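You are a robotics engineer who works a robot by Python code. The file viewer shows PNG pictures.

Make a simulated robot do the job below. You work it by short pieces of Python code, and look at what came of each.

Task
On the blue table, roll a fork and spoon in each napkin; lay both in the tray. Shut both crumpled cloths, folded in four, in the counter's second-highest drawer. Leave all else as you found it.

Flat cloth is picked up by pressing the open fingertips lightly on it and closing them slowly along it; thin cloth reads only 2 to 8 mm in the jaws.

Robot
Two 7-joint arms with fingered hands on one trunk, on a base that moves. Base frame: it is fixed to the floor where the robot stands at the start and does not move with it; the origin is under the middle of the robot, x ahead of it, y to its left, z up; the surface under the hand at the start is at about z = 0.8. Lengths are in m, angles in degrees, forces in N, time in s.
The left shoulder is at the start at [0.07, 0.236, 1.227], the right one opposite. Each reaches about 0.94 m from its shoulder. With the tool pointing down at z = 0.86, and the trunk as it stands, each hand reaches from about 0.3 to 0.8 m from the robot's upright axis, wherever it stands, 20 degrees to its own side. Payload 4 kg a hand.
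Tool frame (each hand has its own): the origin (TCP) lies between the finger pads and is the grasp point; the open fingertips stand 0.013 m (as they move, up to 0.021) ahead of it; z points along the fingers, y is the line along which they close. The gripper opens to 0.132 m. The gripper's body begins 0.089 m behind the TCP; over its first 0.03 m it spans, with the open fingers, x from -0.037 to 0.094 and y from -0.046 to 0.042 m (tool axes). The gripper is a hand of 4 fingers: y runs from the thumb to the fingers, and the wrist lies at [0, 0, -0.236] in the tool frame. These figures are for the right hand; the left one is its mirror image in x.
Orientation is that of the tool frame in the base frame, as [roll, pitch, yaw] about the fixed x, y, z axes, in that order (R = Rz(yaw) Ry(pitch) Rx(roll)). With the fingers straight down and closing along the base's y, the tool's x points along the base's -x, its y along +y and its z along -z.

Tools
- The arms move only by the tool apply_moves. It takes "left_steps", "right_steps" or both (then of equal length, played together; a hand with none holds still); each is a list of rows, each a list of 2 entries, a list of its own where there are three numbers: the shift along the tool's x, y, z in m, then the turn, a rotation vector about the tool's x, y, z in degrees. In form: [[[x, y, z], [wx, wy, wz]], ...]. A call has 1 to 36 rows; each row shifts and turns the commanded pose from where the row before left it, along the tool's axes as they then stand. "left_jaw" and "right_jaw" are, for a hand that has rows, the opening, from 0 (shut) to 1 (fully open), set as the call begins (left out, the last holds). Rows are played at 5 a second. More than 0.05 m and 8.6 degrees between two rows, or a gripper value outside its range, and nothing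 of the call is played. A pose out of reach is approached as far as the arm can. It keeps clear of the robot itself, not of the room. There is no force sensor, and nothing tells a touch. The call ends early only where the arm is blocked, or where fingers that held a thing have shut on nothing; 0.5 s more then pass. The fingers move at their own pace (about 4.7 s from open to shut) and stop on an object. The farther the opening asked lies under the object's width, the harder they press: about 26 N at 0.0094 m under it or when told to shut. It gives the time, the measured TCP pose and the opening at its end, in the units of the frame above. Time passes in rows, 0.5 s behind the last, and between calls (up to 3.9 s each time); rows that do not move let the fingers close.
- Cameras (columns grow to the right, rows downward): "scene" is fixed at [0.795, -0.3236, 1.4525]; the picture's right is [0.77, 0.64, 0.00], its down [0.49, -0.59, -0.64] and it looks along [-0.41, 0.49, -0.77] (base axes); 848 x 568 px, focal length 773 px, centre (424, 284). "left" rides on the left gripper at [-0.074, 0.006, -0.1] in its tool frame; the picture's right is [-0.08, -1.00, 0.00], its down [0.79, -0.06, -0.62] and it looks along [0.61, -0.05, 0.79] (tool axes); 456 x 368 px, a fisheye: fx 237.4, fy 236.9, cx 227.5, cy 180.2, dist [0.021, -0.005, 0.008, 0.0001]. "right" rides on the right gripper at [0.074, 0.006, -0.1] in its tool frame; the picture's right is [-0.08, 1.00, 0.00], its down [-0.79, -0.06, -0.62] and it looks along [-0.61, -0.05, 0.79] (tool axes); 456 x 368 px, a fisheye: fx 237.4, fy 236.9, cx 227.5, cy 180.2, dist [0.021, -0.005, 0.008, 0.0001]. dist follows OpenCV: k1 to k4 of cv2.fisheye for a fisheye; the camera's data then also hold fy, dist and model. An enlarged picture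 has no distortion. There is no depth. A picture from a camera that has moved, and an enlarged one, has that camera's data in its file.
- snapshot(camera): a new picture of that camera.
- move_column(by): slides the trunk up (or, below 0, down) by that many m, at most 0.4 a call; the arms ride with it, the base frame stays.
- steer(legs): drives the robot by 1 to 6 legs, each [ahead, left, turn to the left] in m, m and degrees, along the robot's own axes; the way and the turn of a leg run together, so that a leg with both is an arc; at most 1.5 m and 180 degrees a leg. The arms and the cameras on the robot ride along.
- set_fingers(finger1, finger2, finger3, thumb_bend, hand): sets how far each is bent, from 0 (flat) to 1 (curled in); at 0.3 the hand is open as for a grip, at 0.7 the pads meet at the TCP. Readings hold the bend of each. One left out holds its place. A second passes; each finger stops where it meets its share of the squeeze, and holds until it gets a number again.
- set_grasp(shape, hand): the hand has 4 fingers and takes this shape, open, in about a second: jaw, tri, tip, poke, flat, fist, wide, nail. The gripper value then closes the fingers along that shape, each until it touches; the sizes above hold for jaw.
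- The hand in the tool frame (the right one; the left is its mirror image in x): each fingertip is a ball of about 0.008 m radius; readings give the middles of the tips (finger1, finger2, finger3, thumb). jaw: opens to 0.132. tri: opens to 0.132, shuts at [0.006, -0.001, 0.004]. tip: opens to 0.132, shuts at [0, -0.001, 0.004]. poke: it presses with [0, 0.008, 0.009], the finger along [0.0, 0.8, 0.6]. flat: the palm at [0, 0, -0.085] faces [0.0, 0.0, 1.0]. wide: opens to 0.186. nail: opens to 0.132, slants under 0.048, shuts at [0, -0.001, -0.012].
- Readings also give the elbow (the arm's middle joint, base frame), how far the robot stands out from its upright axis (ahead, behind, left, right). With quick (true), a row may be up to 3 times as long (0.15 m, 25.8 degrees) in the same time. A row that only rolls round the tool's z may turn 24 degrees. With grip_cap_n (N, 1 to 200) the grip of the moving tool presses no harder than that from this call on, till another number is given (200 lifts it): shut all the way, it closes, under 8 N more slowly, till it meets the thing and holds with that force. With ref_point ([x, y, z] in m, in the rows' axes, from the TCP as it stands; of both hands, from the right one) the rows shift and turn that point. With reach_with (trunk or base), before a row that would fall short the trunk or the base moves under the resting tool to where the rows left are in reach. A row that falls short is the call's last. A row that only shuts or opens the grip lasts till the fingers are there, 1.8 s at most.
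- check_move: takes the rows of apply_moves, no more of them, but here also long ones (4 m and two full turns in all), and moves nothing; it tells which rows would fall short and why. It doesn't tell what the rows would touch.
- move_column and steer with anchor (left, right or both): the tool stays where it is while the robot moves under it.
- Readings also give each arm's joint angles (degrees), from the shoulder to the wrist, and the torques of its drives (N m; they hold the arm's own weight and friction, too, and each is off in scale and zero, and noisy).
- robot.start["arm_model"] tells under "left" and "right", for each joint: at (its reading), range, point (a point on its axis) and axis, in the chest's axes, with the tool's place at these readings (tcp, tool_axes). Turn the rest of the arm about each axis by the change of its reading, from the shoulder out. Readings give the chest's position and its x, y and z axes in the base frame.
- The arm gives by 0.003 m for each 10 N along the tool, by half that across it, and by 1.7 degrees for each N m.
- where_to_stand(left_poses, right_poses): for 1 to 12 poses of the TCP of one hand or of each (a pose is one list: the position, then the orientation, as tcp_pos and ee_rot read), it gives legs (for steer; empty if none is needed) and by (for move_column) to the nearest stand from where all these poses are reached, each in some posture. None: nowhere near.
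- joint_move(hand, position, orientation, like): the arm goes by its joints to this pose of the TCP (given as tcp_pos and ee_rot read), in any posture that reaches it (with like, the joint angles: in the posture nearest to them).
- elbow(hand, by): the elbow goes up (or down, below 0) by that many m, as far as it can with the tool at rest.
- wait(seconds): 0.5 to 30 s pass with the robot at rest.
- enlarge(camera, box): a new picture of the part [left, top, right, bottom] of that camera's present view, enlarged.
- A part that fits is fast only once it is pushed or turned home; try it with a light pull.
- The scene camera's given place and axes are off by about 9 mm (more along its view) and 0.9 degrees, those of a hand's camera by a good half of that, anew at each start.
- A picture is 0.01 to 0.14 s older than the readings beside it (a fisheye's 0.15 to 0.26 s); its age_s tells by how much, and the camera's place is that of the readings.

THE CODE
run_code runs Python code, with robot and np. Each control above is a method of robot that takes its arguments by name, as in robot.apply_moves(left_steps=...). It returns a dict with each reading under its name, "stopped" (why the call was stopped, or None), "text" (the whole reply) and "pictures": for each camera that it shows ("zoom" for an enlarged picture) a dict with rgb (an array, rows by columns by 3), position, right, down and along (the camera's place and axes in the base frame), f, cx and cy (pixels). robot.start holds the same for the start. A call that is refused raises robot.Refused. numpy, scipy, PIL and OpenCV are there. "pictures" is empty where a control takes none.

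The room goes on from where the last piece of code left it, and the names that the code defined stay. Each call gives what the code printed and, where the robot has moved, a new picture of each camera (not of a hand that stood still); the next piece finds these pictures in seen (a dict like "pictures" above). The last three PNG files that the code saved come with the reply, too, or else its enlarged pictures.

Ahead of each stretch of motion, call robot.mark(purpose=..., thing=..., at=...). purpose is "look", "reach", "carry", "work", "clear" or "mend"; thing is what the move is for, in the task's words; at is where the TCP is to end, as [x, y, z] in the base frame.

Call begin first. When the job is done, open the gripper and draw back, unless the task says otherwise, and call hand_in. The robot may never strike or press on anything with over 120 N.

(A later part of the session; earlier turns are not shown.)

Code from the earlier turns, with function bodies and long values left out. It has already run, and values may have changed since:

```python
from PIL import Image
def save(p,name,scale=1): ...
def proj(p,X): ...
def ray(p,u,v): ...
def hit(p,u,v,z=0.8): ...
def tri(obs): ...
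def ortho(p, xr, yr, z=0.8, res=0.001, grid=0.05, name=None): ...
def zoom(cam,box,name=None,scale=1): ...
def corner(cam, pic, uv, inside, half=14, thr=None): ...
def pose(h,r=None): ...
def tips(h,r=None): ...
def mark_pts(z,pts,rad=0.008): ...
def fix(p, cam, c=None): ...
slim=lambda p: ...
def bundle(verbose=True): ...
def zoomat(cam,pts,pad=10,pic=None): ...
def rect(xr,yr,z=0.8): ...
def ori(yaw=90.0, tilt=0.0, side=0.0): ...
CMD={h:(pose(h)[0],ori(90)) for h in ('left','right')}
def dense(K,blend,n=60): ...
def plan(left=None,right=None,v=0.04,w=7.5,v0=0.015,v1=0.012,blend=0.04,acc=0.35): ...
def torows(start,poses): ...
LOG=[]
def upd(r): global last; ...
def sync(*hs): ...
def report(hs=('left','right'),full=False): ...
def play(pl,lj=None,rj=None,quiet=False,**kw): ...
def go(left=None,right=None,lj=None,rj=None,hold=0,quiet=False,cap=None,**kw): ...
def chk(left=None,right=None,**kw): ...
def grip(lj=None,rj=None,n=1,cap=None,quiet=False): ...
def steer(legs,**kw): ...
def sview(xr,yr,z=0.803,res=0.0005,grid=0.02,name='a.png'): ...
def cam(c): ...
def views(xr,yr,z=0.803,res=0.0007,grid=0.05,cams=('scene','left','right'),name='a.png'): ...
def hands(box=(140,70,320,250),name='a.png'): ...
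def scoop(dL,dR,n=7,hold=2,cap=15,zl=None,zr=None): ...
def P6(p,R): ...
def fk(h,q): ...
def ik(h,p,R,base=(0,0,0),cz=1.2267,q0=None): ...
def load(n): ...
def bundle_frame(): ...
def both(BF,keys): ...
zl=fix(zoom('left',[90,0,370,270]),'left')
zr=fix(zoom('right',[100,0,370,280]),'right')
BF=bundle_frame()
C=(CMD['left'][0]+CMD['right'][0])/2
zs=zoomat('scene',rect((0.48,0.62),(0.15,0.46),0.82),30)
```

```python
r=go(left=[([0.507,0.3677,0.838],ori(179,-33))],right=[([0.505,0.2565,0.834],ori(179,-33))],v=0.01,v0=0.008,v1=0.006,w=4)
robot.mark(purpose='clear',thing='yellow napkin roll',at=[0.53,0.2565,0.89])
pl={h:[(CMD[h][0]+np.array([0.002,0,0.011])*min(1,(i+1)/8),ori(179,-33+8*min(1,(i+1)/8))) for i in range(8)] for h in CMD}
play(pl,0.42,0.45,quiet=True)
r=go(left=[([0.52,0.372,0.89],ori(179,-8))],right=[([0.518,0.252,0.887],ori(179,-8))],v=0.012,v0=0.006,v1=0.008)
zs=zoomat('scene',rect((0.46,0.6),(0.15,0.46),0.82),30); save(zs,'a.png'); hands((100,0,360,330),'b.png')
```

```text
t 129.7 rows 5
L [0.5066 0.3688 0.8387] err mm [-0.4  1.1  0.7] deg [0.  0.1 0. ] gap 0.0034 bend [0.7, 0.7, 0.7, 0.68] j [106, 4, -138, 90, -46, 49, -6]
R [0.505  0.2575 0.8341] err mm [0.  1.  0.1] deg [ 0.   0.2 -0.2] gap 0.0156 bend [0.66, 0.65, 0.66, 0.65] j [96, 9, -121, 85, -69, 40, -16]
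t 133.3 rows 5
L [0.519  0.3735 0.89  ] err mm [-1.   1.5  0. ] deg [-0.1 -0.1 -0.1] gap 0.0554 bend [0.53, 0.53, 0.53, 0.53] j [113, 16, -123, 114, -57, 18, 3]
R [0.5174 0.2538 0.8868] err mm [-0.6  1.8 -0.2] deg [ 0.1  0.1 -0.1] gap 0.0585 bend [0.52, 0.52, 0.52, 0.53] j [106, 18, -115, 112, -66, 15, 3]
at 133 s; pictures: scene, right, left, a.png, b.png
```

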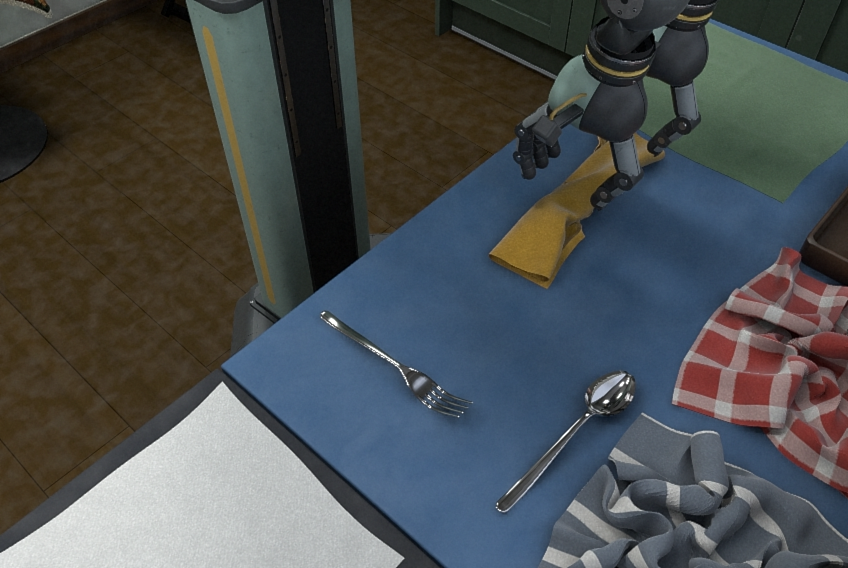

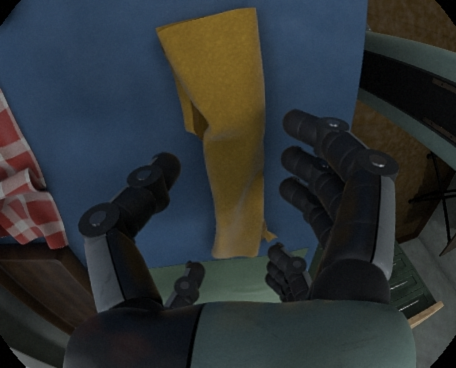

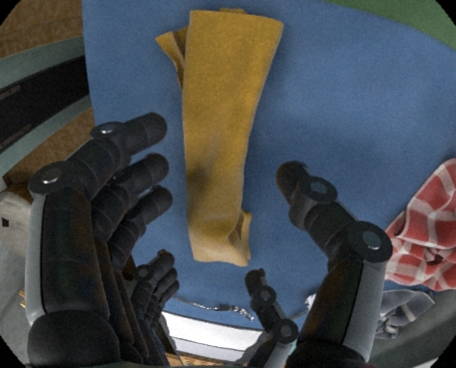

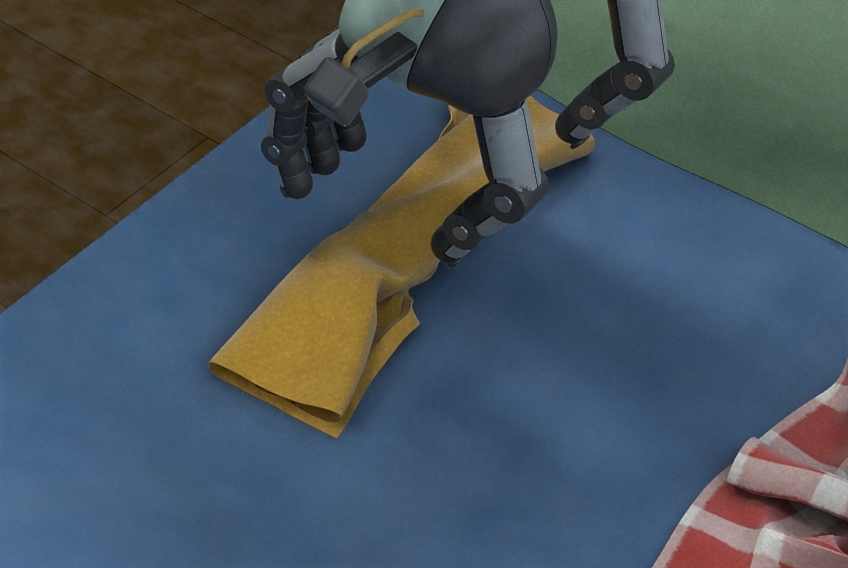

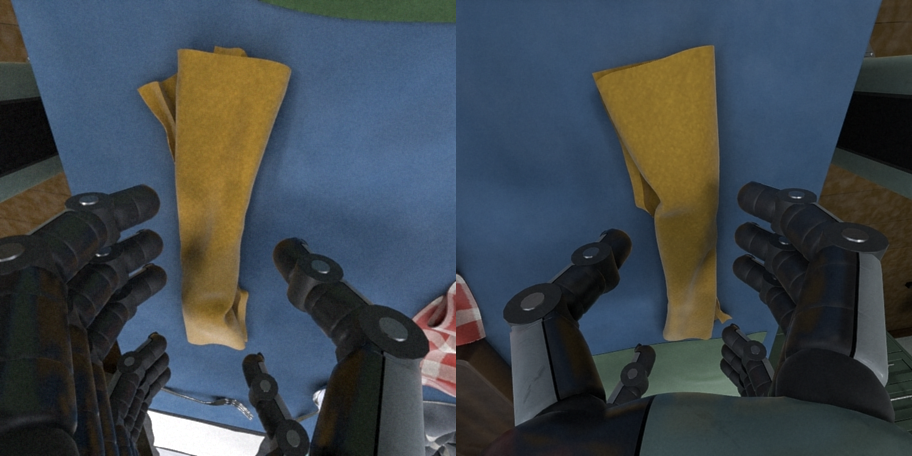

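```python
print([(l['t'],l['robot x, y, heading']) for l in LOG[-9:]])
a=ortho(zoomat('scene',rect((0.37,0.72),(-0.1,0.16))),(0.36,0.74),(-0.1,0.18),z=0.808,res=0.0006,grid=0.02)
b=ortho(zoomat('scene',rect((0.37,0.72),(0.46,0.8))),(0.36,0.74),(0.42,0.84),z=0.803,res=0.0006,grid=0.02)
Image.fromarray(np.hstack([b,a])).save('a.png')
for bx,by in ((0.1,0.31),(0.1,0.2),(0.1,0.1)):
    print(bx,by,'R spoon',ik('right',[0.671,0.03,0.804],ori(176),(bx,by,0)),'L fork',ik('left',[0.475,-0.006,0.804],ori(88),(bx,by,0)),'L spoon',ik('left',[0.671,0.03,0.804],ori(176),(bx,by,0)),'R fork',ik('right',[0.475,-0.006,0.804],ori(88),(bx,by,0)))
```

```text
[(97.8, [0.0017, 0.3116, 0.2]), (110.8, [0.1052, 0.56, -0.3]), (113.2, [0.1052, 0.56, -0.3]), (116.0, [0.1052, 0.56, -0.3]), (124.5, [0.0985, 0.3095, -0.3]), (128.2, [0.0985, 0.3096, -0.3]), (129.7, [0.0985, 0.3096, -0.3]), (131.8, [0.0985, 0.3096, -0.3]), (133.3, [0.0985, 0.3096, -0.3])]
0.1 0.31 R spoon (0.0, array([ 102,   34, -134,   87,  -54,   12,  -33])) L fork (84.3, array([ 68, -20, -88,  69, -79, -22, -98])) L spoon (94.5, array([ 75, -20, -88,  44, -72, -15, -35])) R fork (0.0, array([ 100,   63, -127,  126,  -65,  -12,   60]))
0.1 0.2 R spoon (0.0, array([ 100,   22, -129,   86,  -56,   12,  -22])) L fork (10.5, array([ 78, -20, -98,  73, -81,  -9, -89])) L spoon (29.5, array([ 79, -20, -96,  38, -77,  -4, -36])) R fork (0.0, array([  96,   44, -122,  127,  -65,  -12,   81]))
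0.1 0.1 R spoon (0.0, array([  98,    9, -126,   79,  -57,   14,  -14])) L fork (0.0, array([ 111,  -20, -131,  100,  -39,   12,  -64])) L spoon (0.0, array([  99,  -15, -136,   63,  -49,   28,   -9])) R fork (0.0, array([  93,   26, -116,  122,  -67,  -11,   95]))
at 133 s; pictures: a.png
```

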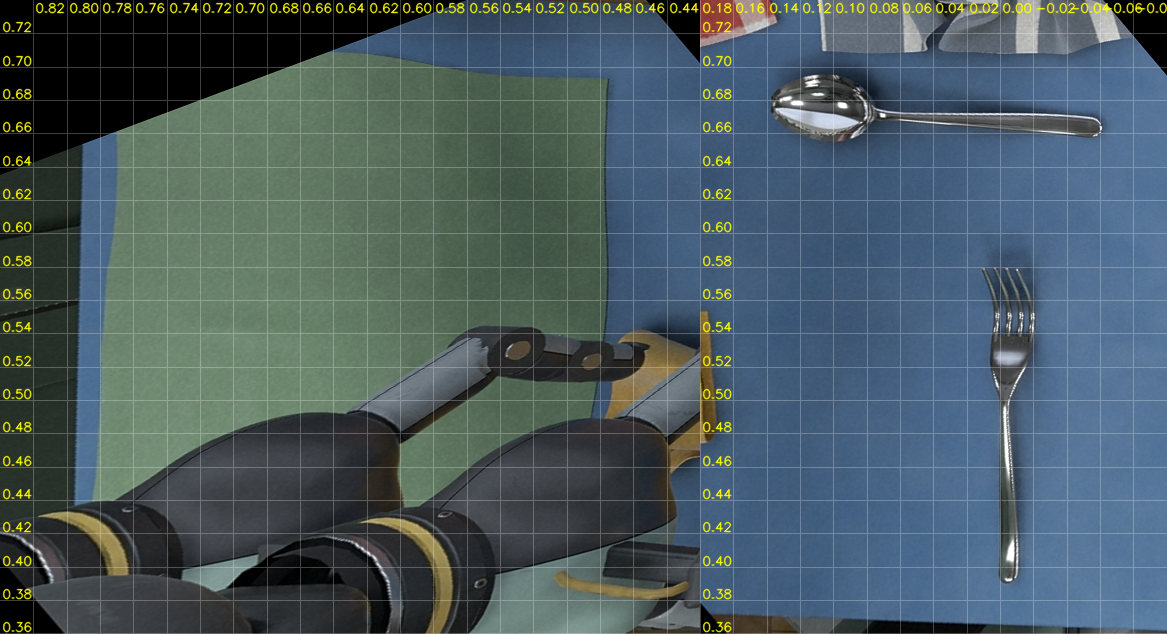

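```python
robot.mark(purpose='reach',thing='fork',at=[0.481,-0.006,0.801])
upd(robot.set_grasp(shape='nail',hand='right'))
r=go(right=[([0.49,0.06,0.885],ori(110)),([0.481,-0.006,0.835],ori(89.3))],left=[([0.45,0.5,0.895],ori(178)),([0.43,0.53,0.895],ori(177.3))],rj=0.16,lj=0.27,v=0.018,v0=0.008,v1=0.005,w=5.5,hold=1)
report(('right',),True)
zr=fix(zoom('right',[130,40,330,280]),'right')
Image.fromarray(np.hstack([np.array(Image.fromarray(zr['rgb']).resize((500,500))),ortho(zr,(0.38,0.58),(-0.06,0.06),z=0.812,res=0.0004,grid=0.02)[:500]])).save('a.png')
```

```text
t 138.8 rows 21
L [0.4302 0.5313 0.8948] err mm [ 0.2  1.3 -0.2] deg [-0.  -0.  -0.1] gap 0.0364 bend [0.59, 0.59, 0.59, 0.59] j [100, 54, -106, 144, -80, -3, -3]
R [ 0.4806 -0.005   0.835 ] err mm [-0.4  1.   0. ] deg [-0.3  0.1  0.1] gap 0.0218 bend [0.01, 0.69, 0.0, 0.52] j [104, 64, -124, 128, -69, -8, 61]
R [ 0.4806 -0.005   0.835 ] err mm [-0.4  1.   0. ] deg [-0.3  0.1  0.1] gap 0.0218 bend [0.01, 0.69, 0.0, 0.52] j [104, 64, -124, 128, -69, -8, 61]
   tips [[0.0225, 0.1023, -0.0122], [0.0004, 0.0187, -0.0108], [-0.0231, 0.1026, -0.0119], [-0.0001, -0.0207, -0.0135]] tq [14.39, -4.17, 7.38, 0.43, -0.07, 0.16, 0.14]
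at 139 s; pictures: scene, right, left, a.png
```

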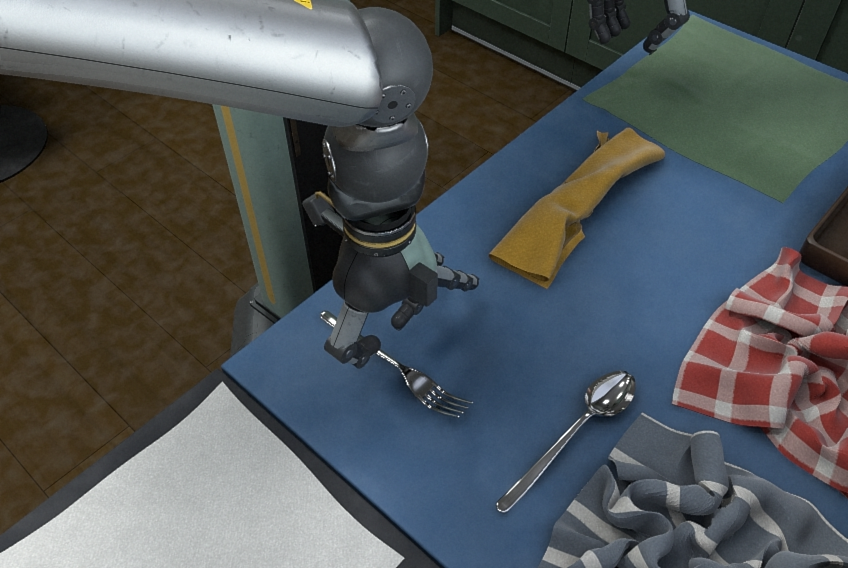

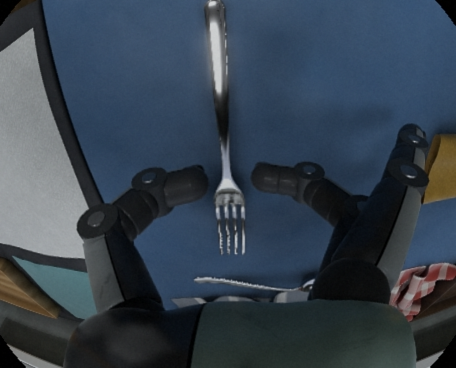

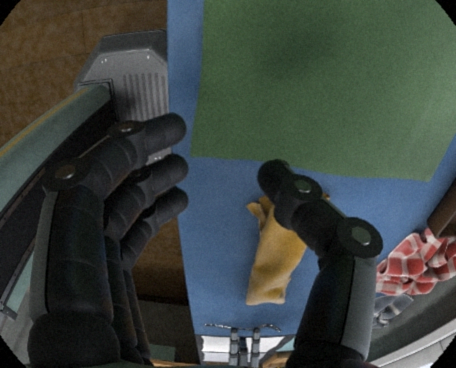

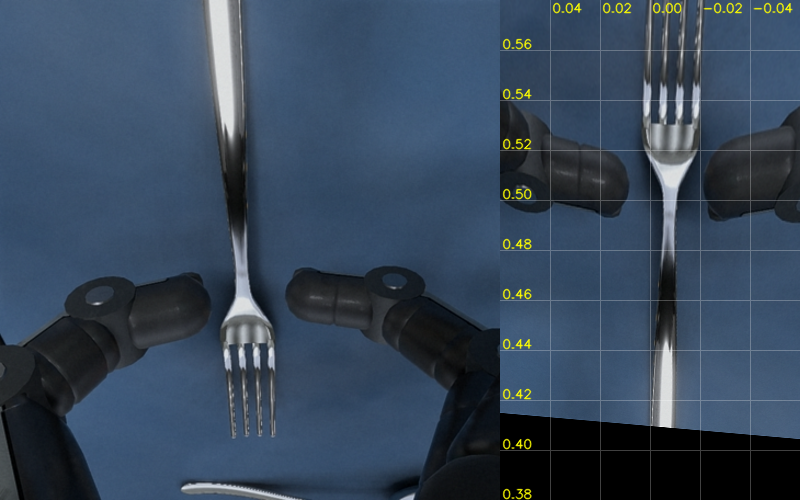

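```python
r=go(right=[([0.481,-0.007,0.7995],ori(89.3))],v=0.012,v0=0.01,v1=0.003)
e=(pose('right')[0]-CMD['right'][0])[2]
z=0.7995-max(0,0.0012-e)
pl={'right':[(np.array([0.481,-0.007,z]),ori(89.3))]*7}
play(pl,rj=0,grip_cap_n=7); a=zoom('right',[150,100,310,260])['rgb']
robot.mark(purpose='carry',thing='fork',at=[0.49,0.625,0.81])
r=go(right=[([0.481,-0.007,0.845],ori(89.3))],v=0.008,v0=0.006,v1=0.008)
Image.fromarray(np.hstack([a,zoom('right',[150,100,310,260])['rgb']])).save('a.png')
```

```text
t 140.2 rows 5
R [ 0.4801 -0.0064  0.8   ] err mm [-0.9  0.6  0.5] deg [-0.3  0.1  0. ] gap 0.0218 bend [0.01, 0.69, 0.0, 0.52] j [97, 64, -123, 124, -66, -12, 58]
t 142.8 rows 7
R [ 0.4807 -0.003   0.8021] err mm [-0.3  4.   3.3] deg [ 1.1 -0.2  0.1] gap 0.0044 bend [0.1, 0.75, 0.1, 0.9] j [97, 64, -123, 125, -65, -12, 57]
t 144.5 rows 6
R [ 0.4807 -0.0062  0.845 ] err mm [-0.3  0.8  0. ] deg [-0.1  0.  -0.2] gap 0.0044 bend [0.15, 0.75, 0.17, 0.9] j [102, 66, -120, 128, -72, -8, 61]
at 144 s; pictures: scene, right, a.png
```

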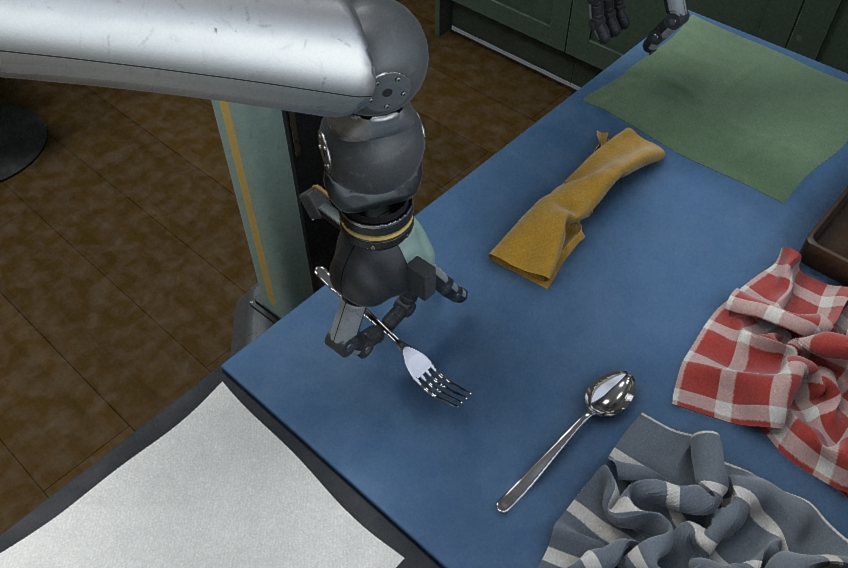

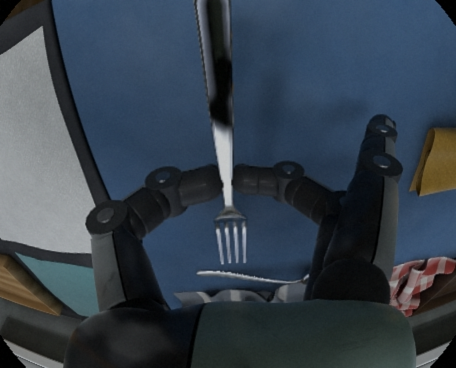

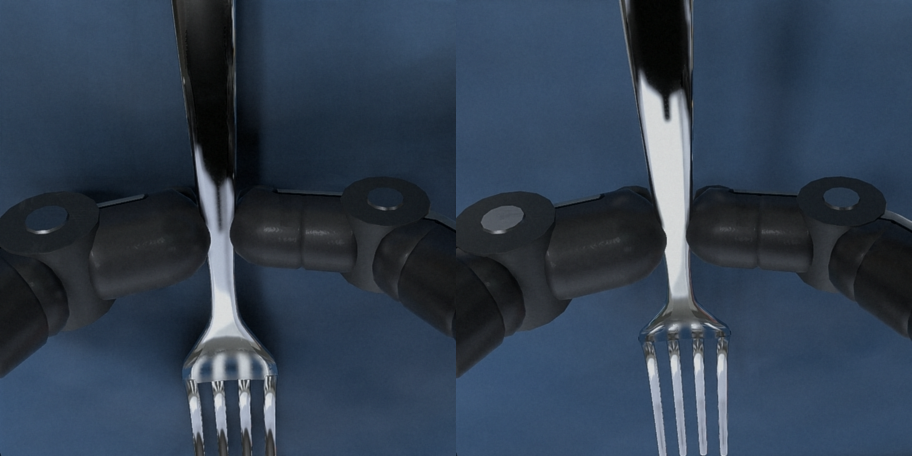

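```python
YAW=177.0
r=go(right=[([0.485,0.02,0.895],ori(100)),([0.5,0.385,0.89],ori(YAW,-10))],left=[([0.435,0.535,0.895],ori(177.3)),([0.445,0.565,0.89],ori(177))],v=0.03,v0=0.008,v1=0.01,w=6.5,blend=0.04)
r=steer([[-0.02,0.24,0]])
views((0.36,0.74),(0.44,0.84),res=0.0007,grid=0.025)
```

```text
t 149.1 rows 17
L [0.4446 0.5662 0.8893] err mm [-0.4  1.2 -0.7] deg [-0.1  0.2  0.2] gap 0.0364 bend [0.59, 0.59, 0.59, 0.59] j [110, 58, -120, 141, -74, -3, -13]
R [0.4999 0.3861 0.8892] err mm [-0.1  1.1 -0.8] deg [-0.  -0.1 -0. ] gap 0.0044 bend [0.15, 0.75, 0.17, 0.9] j [102, -1, -109, 97, -68, 19, 11]
t 151.4 base [0.08, 0.5565, -0.2] stopped None
L [0.4249 0.8098 0.8889] err mm [0. 0. 0.] deg [0. 0. 0.] gap 0.0364 bend [0.59, 0.59, 0.59, 0.59] j [110, 58, -120, 141, -74, -3, -13]
R [0.4806 0.6297 0.8895] err mm [0. 0. 0.] deg [0. 0. 0.] gap 0.0044 bend [0.15, 0.75, 0.17, 0.9] j [102, -1, -109, 97, -68, 19, 11]
at 151 s; pictures: scene, right, left, a.png
```

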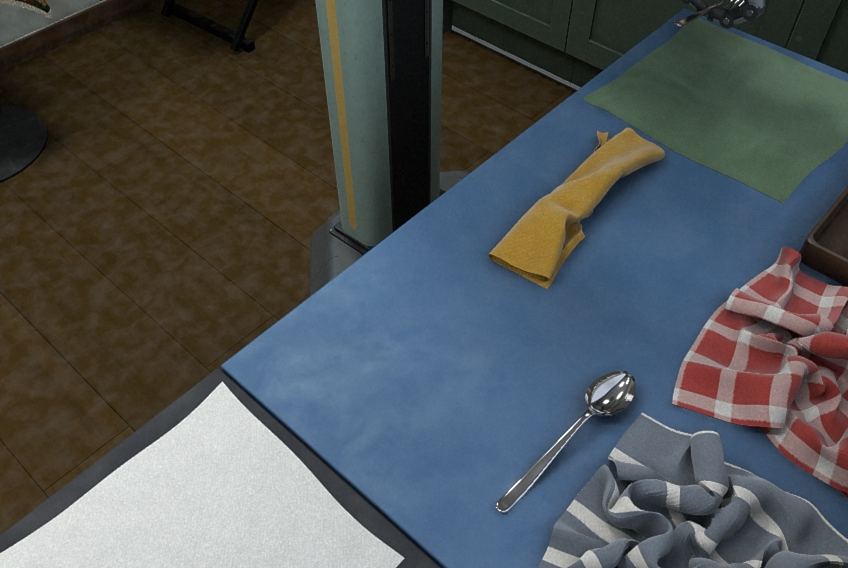

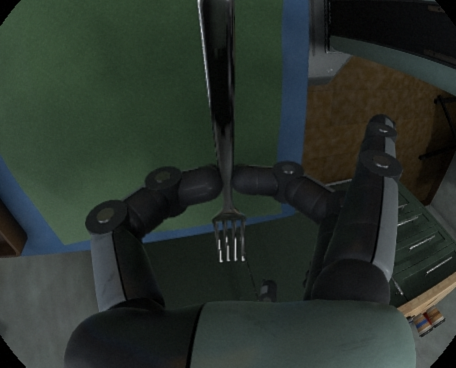

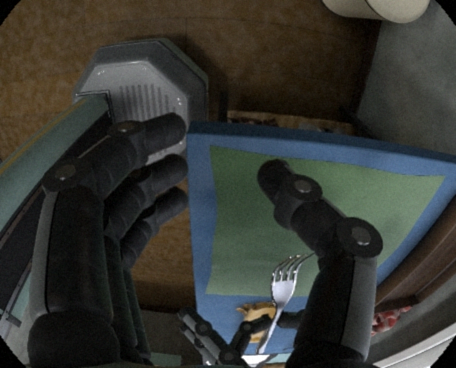

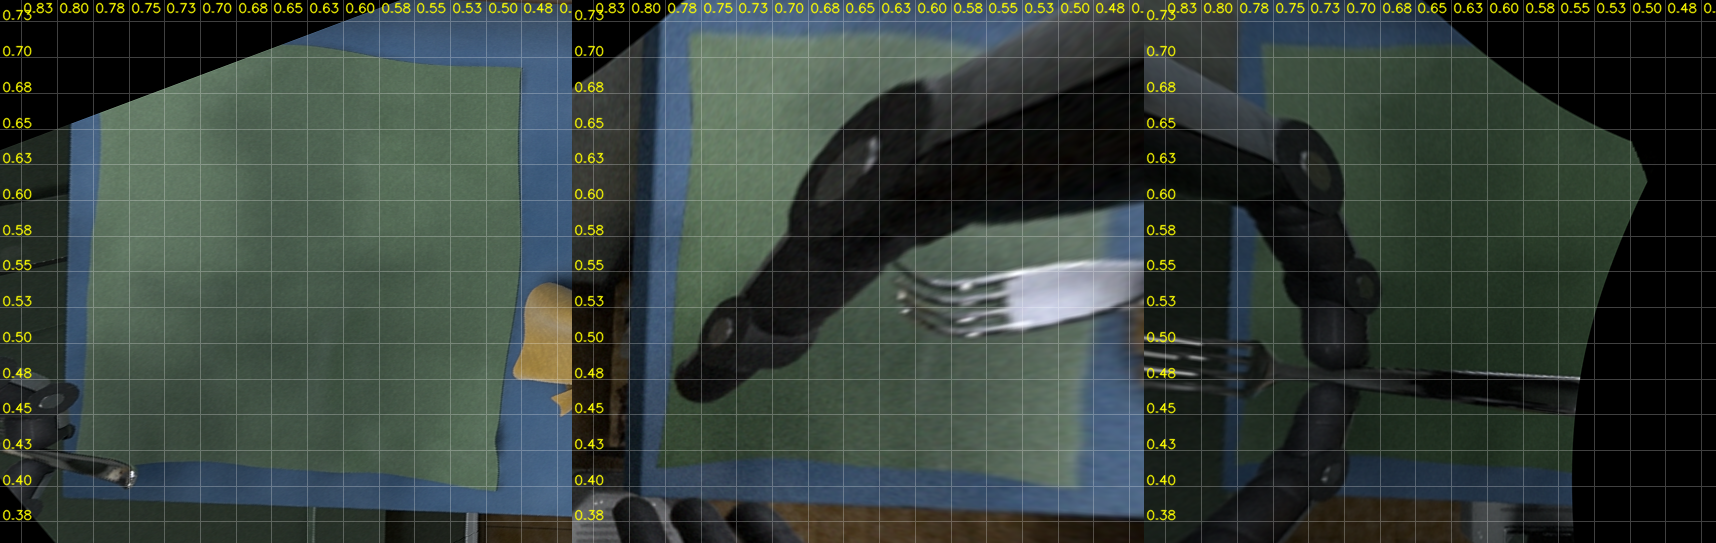

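```python
r=go(right=[([0.483,0.631,0.8095],ori(YAW,-10))],v=0.018,v0=0.008,v1=0.004)
robot.mark(purpose='clear',thing='fork',at=[0.483,0.63,0.88])
grip(rj=0.17,n=4,quiet=True)
robot.mark(purpose='reach',thing='spoon',at=[0.671,0.031,0.8])
print(ik('right',[0.671,0.031,0.80],ori(175.5),(0.08,0.5565,0)))
chk(right=[([0.483,0.63,0.885],ori(YAW,-3)),([0.66,0.06,0.89],ori(175.5)),([0.671,0.031,0.80],ori(175.5))])
```

```text
t 153.3 rows 8
R [0.4831 0.6303 0.809 ] err mm [ 0.1 -0.7 -0.5] deg [-0.1 -0.1  0. ] gap 0.0044 bend [0.15, 0.75, 0.17, 0.9] j [94, -4, -115, 90, -63, 13, 8]
(0.0, array([  99,   44, -144,   58,  -50,   29,  -64]))
22 rows: every row is in reach
right fingertips at the last pose, as now bent (base frame): [[0.57, 0.015, 0.808], [0.652, 0.032, 0.81], [0.574, 0.061, 0.808], [0.692, 0.029, 0.811]]
at 156 s; pictures: scene, right
```

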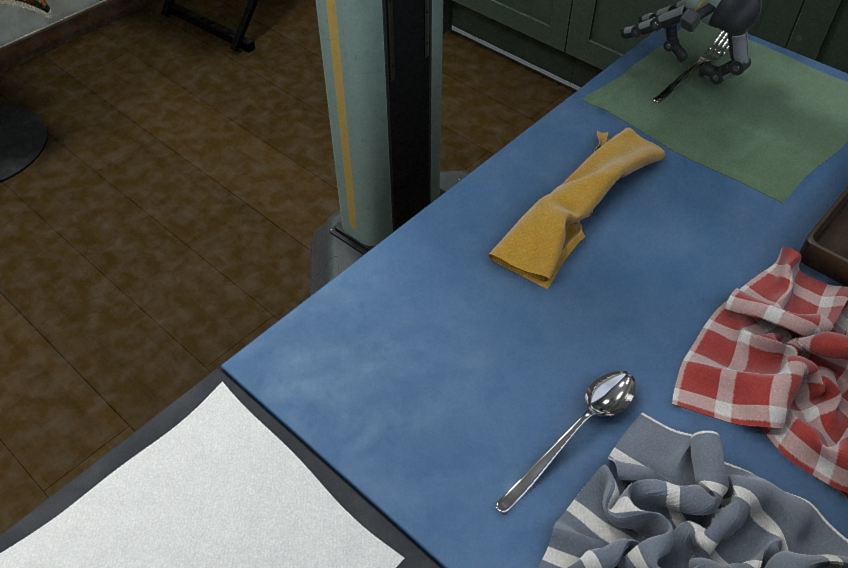

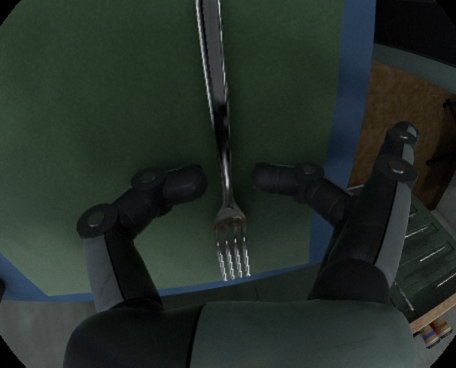

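```python
r=go(right=[([0.483,0.63,0.885],ori(YAW,-3)),([0.66,0.06,0.89],ori(175.5)),([0.671,0.031,0.84],ori(175.5))],v=0.045,v0=0.009,v1=0.008,blend=0.05)
zr=fix(zoom('right',[130,40,330,280]),'right')
Image.fromarray(np.hstack([np.array(Image.fromarray(zr['rgb']).resize((400,400))),ortho(zr,(0.6,0.76),(-0.07,0.15),z=0.814,res=0.0004,grid=0.02)[:400]])).save('a.png')
sview((0.38,0.58),(0.46,0.8),z=0.81,name='b.png');
```

```text
t 160.8 rows 21
R [0.6716 0.0303 0.839 ] err mm [ 0.6 -0.7 -1. ] deg [0.1 0.3 0.2] gap 0.0224 bend [0.03, 0.69, 0.0, 0.52] j [98, 49, -127, 58, -66, 21, -74]
at 161 s; pictures: scene, right, a.png, b.png
```

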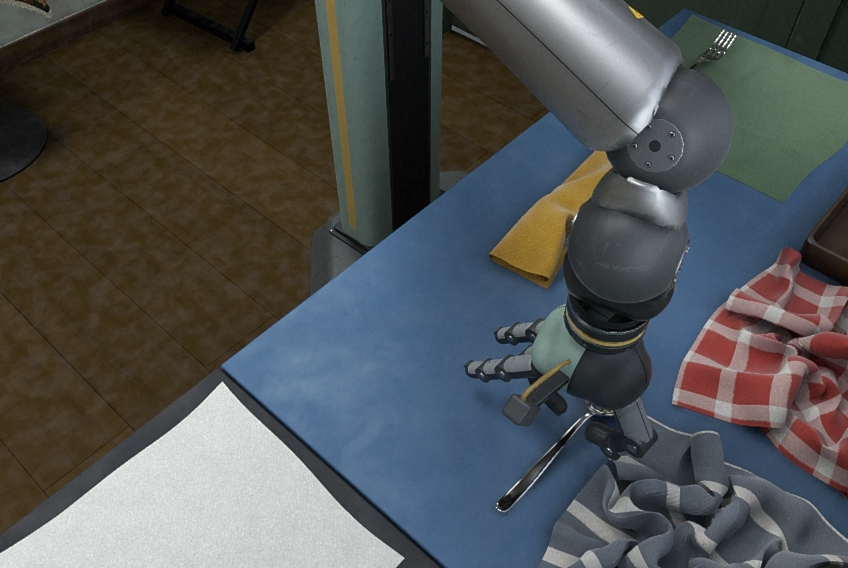

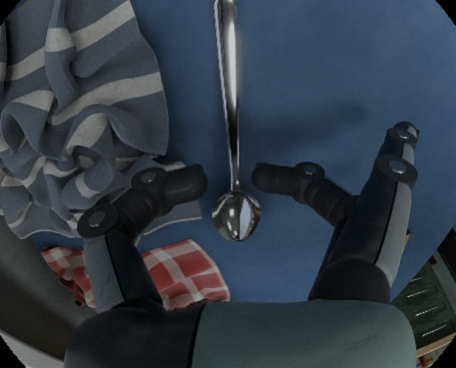

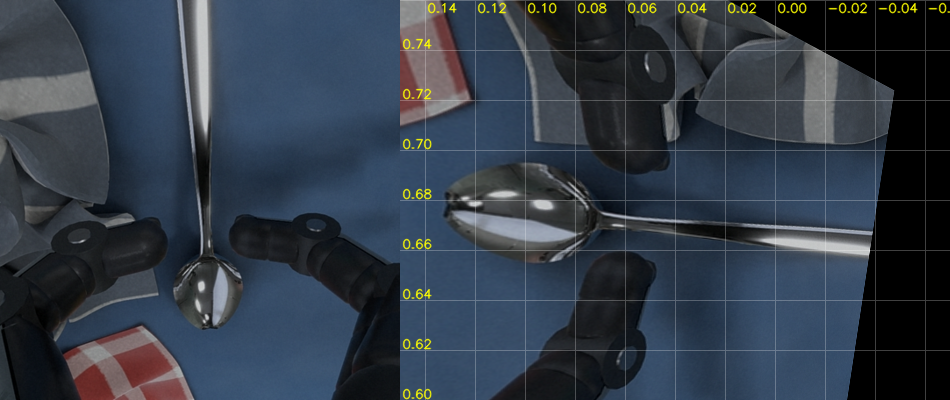

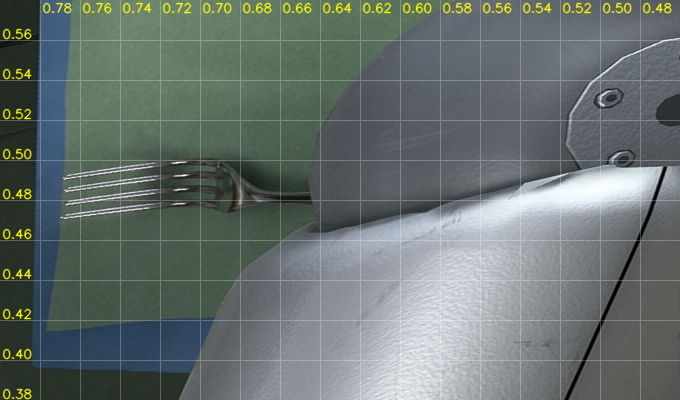

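```python
r=go(right=[([0.668,0.031,0.801],ori(175.5))],v=0.012,v0=0.01,v1=0.003)
pl={'right':[(np.array([0.668,0.031,0.801]),ori(175.5))]*7}
play(pl,rj=0,grip_cap_n=7); a=zoom('right',[150,100,310,260])['rgb']
robot.mark(purpose='carry',thing='spoon',at=[0.484,0.632,0.818])
r=go(right=[([0.664,0.031,0.85],ori(175.5))],v=0.008,v0=0.006,v1=0.008)
Image.fromarray(np.hstack([a,zoom('right',[150,100,310,260])['rgb']])).save('a.png')
```

```text
t 162.3 rows 6
R [0.6687 0.0309 0.8006] err mm [ 0.7 -0.1 -0.4] deg [0.1 0.3 0.2] gap 0.0226 bend [0.03, 0.69, 0.0, 0.52] j [93, 48, -126, 56, -62, 20, -73]
t 165.1 rows 7
R [0.6662 0.031  0.8022] err mm [-1.8  0.   1.2] deg [0.1 0.9 0.1] gap 0.0 bend [0.09, 0.76, 0.11, 0.89] j [93, 47, -127, 56, -63, 21, -73]
t 167.0 rows 7
R [0.6642 0.0307 0.8499] err mm [ 0.2 -0.3 -0.1] deg [ 0.1 -0.1  0.1] gap 0.0 bend [0.1, 0.76, 0.15, 0.89] j [100, 51, -126, 62, -68, 18, -73]
at 167 s; pictures: scene, right, a.png
```

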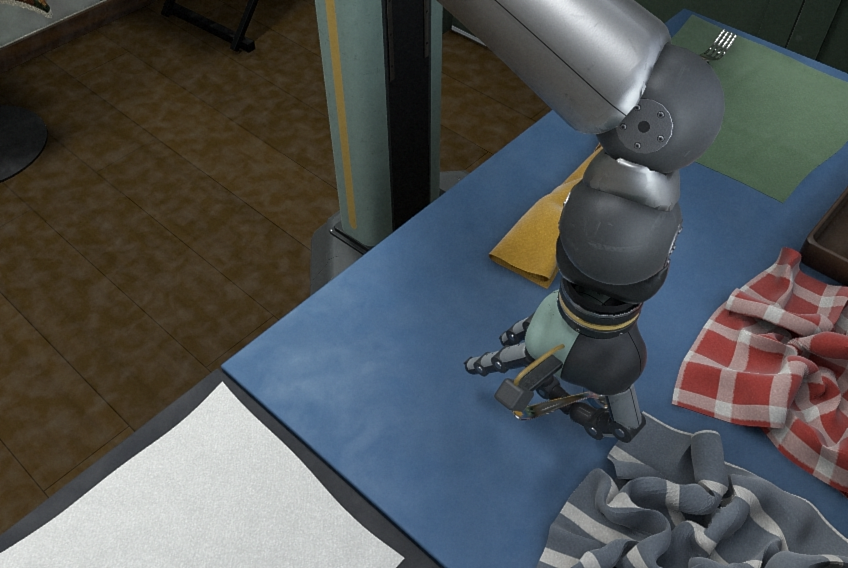

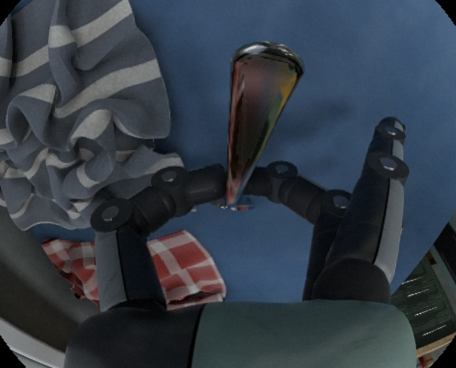

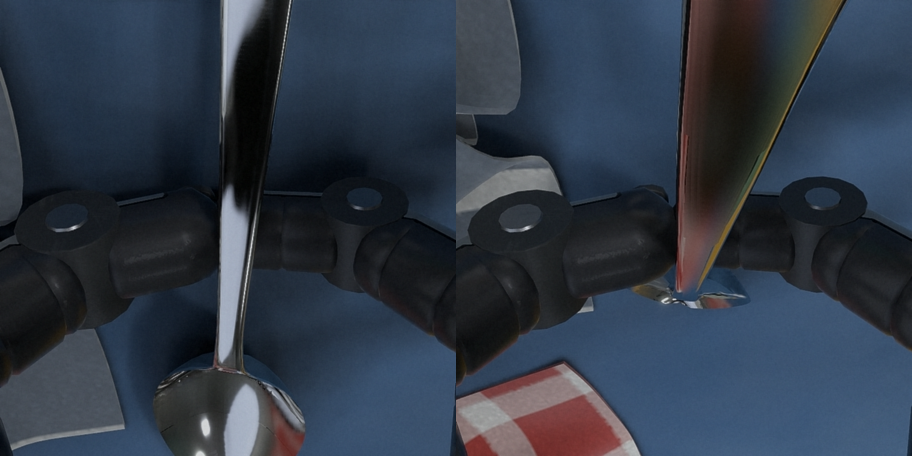

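```python
robot.mark(purpose='mend',thing='spoon',at=[0.669,0.043,0.808])
go(right=[([0.667,0.031,0.805],ori(175.5))],v=0.01,v0=0.008,v1=0.005,quiet=True)
grip(rj=0.15,n=4,quiet=True)
zr=fix(zoom('right',[130,40,330,280]),'right'); zs=zoomat('scene',rect((0.63,0.71),(-0.07,0.15)))
Image.fromarray(np.hstack([np.array(Image.fromarray(zr['rgb']).resize((400,400)))]+[ortho(z,(0.6,0.76),(-0.07,0.15),z=0.819,res=0.0004,grid=0.02)[:400] for z in (zr,zs)])).save('a.png')
```

```text
at 170 s; pictures: scene, right, a.png
```

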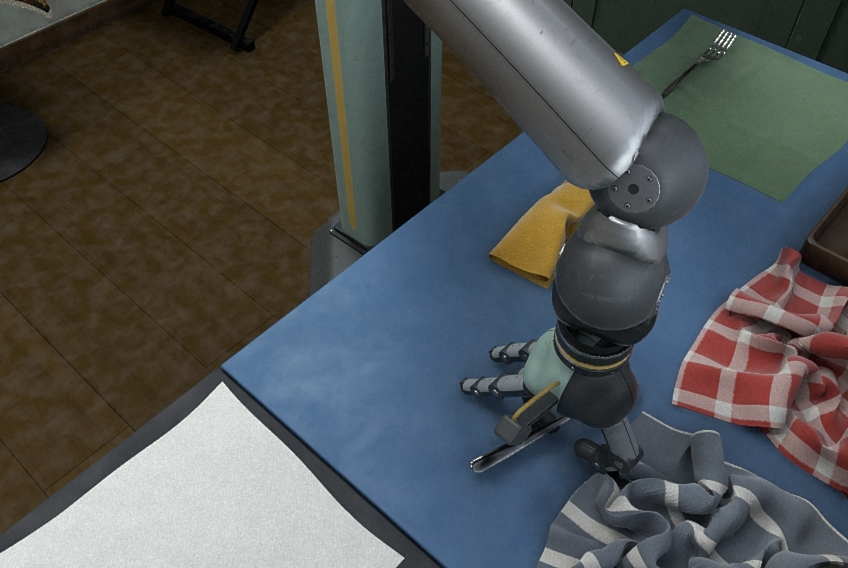

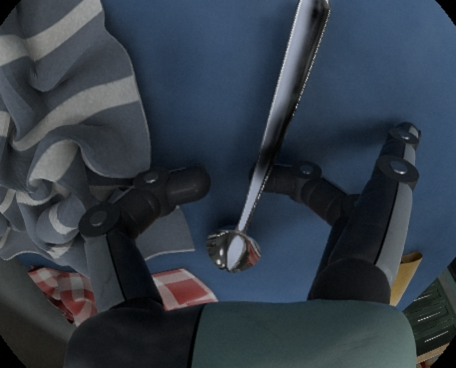

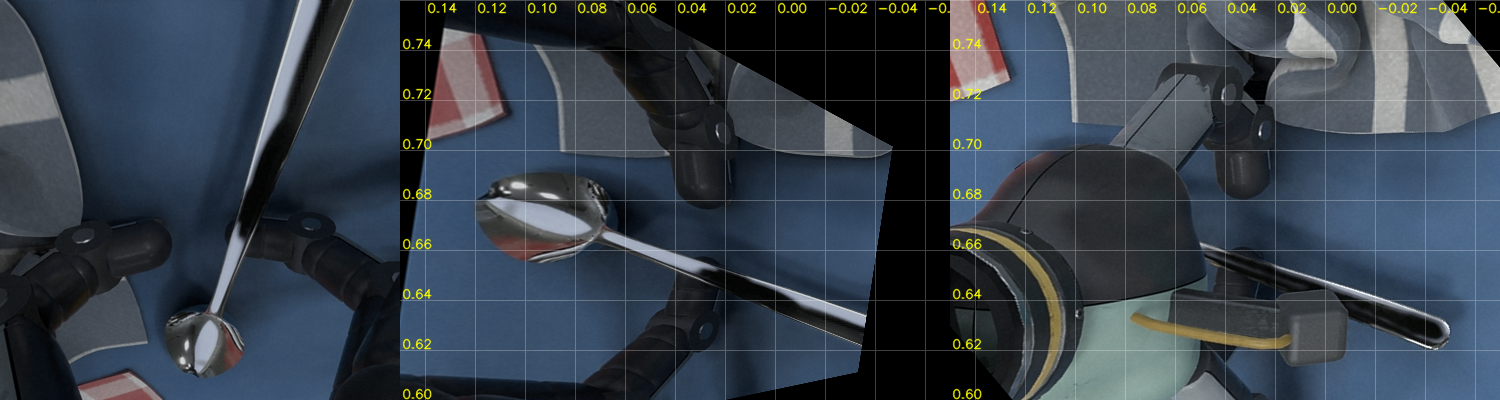

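```python
go(right=[([0.662,0.034,0.8225],ori(170))],v=0.008,v0=0.008,v1=0.006,quiet=True)
upd(robot.set_fingers(finger1=0.52,finger2=0.52,finger3=0.52,thumb_bend=0.54,hand='right')); report(('right',),True)
def spoonview():
    zr=fix(zoom('right',[130,40,330,280]),'right'); zs=zoomat('scene',rect((0.61,0.71),(-0.07,0.15)))
    Image.fromarray(np.hstack([np.array(Image.fromarray(zr['rgb']).resize((400,400)))]+[ortho(z,(0.58,0.74),(-0.07,0.15),z=0.817,res=0.0004,grid=0.02)[:400] for z in (zr,zs)])).save('a.png')
spoonview()
```

```text
R [0.6628 0.0332 0.8213] err mm [ 0.8 -0.8 -1.2] deg [ 0.1 -0.  -0. ] gap 0.098 bend [0.18, 0.66, 0.16, 0.55] j [96, 51, -124, 60, -66, 17, -68]
   tips [[0.0232, 0.0863, -0.0004], [-0.0005, 0.0202, -0.0065], [-0.0234, 0.0869, -0.002], [0.0, -0.0241, -0.006]] tq [21.68, -1.94, 6.62, -2.89, -0.04, 0.05, 0.1]
at 173 s; pictures: scene, right, a.png
```

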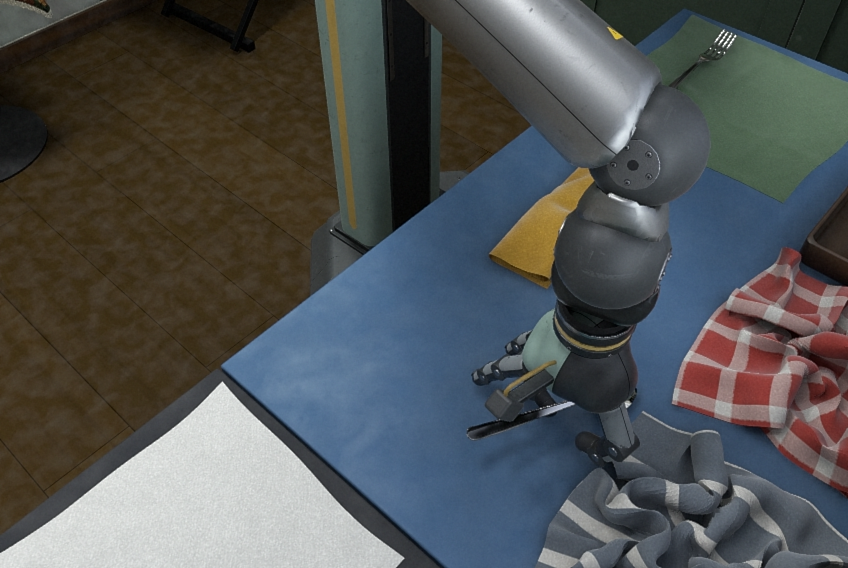

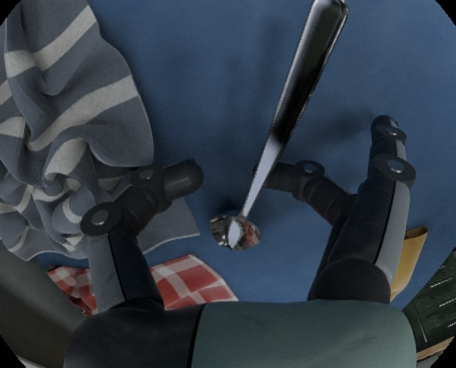

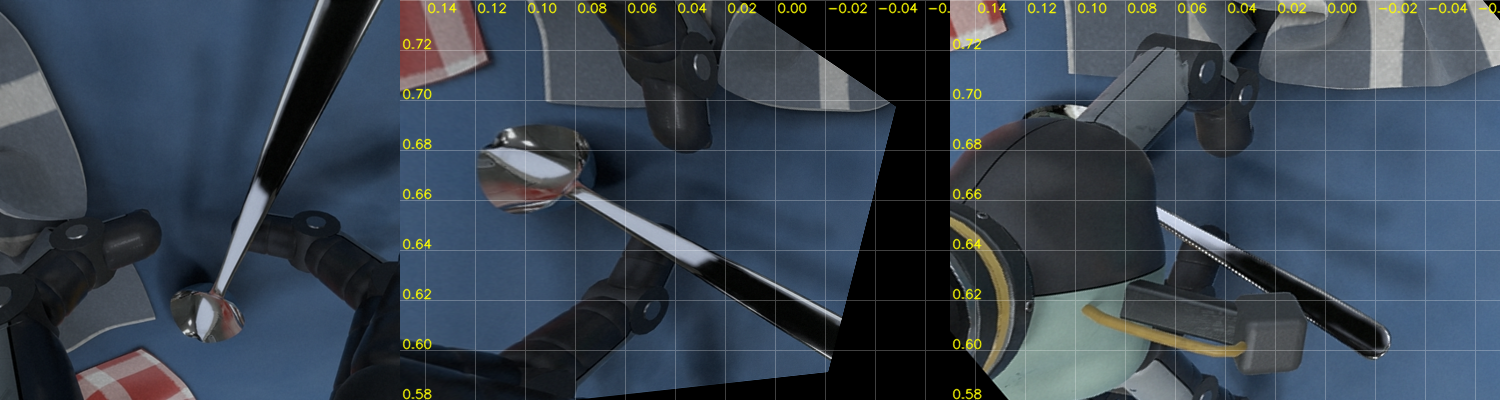

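```python
upd(robot.wait(seconds=2.0)); report(('right',),True); spoonview()
```

```text
R [0.6628 0.0332 0.8214] err mm [ 0.8 -0.8 -1.1] deg [ 0.1 -0.  -0. ] gap 0.0946 bend [0.22, 0.6, 0.36, 0.52] j [96, 51, -124, 60, -66, 17, -68]
   tips [[0.0227, 0.0806, 0.0043], [-0.0004, 0.0269, -0.001], [-0.0229, 0.064, 0.0094], [-0.0006, -0.0259, -0.0033]] tq [21.75, -2.49, 6.29, -2.82, -0.09, 0.09, 0.11]
at 175 s; pictures: scene, right, a.png
```

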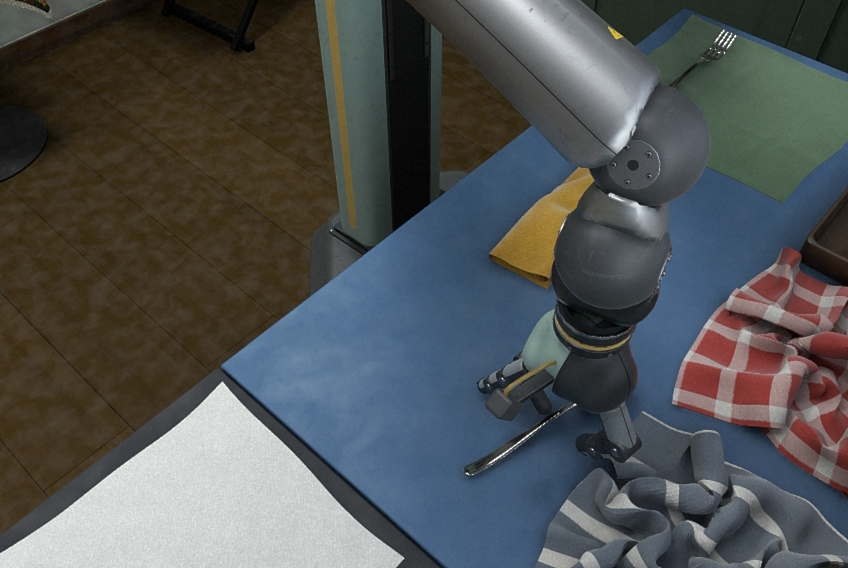

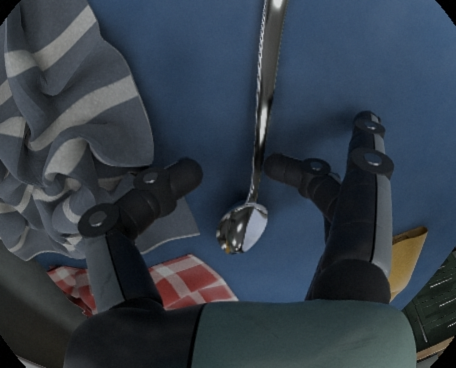

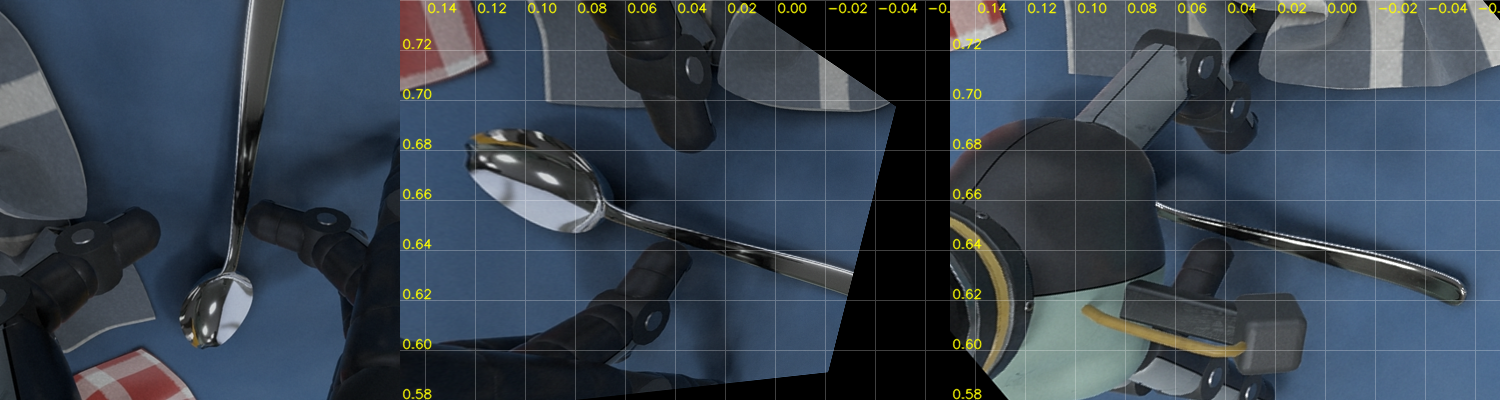

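```python
r=go(right=[([0.654,0.042,0.826],ori(166)),([0.6505,0.046,0.82],ori(164.2))],rj=0.17,v=0.003,v0=0.003,v1=0.003,hold=3,quiet=True)
r=go(right=[([0.6505,0.046,0.808],ori(164.2))],v=0.006,v0=0.006,v1=0.004); report(('right',),True); spoonview()
```

```text
t 177.8 rows 3
R [0.6505 0.0451 0.8069] err mm [ 0.  -0.9 -1.1] deg [-0.1  0.1  0.1] gap 0.0218 bend [0.04, 0.69, 0.02, 0.53] j [94, 53, -121, 65, -65, 14, -60]
R [0.6505 0.0451 0.8069] err mm [ 0.  -0.9 -1.1] deg [-0.1  0.1  0.1] gap 0.0218 bend [0.04, 0.69, 0.02, 0.53] j [94, 53, -121, 65, -65, 14, -60]
   tips [[0.0236, 0.0976, -0.0083], [0.0, 0.0191, -0.0109], [-0.0224, 0.1004, -0.0097], [0.0001, -0.021, -0.0114]] tq [21.73, -1.3, 7.0, -2.26, 0.03, -0.01, 0.18]
at 178 s; pictures: scene, right, a.png
```

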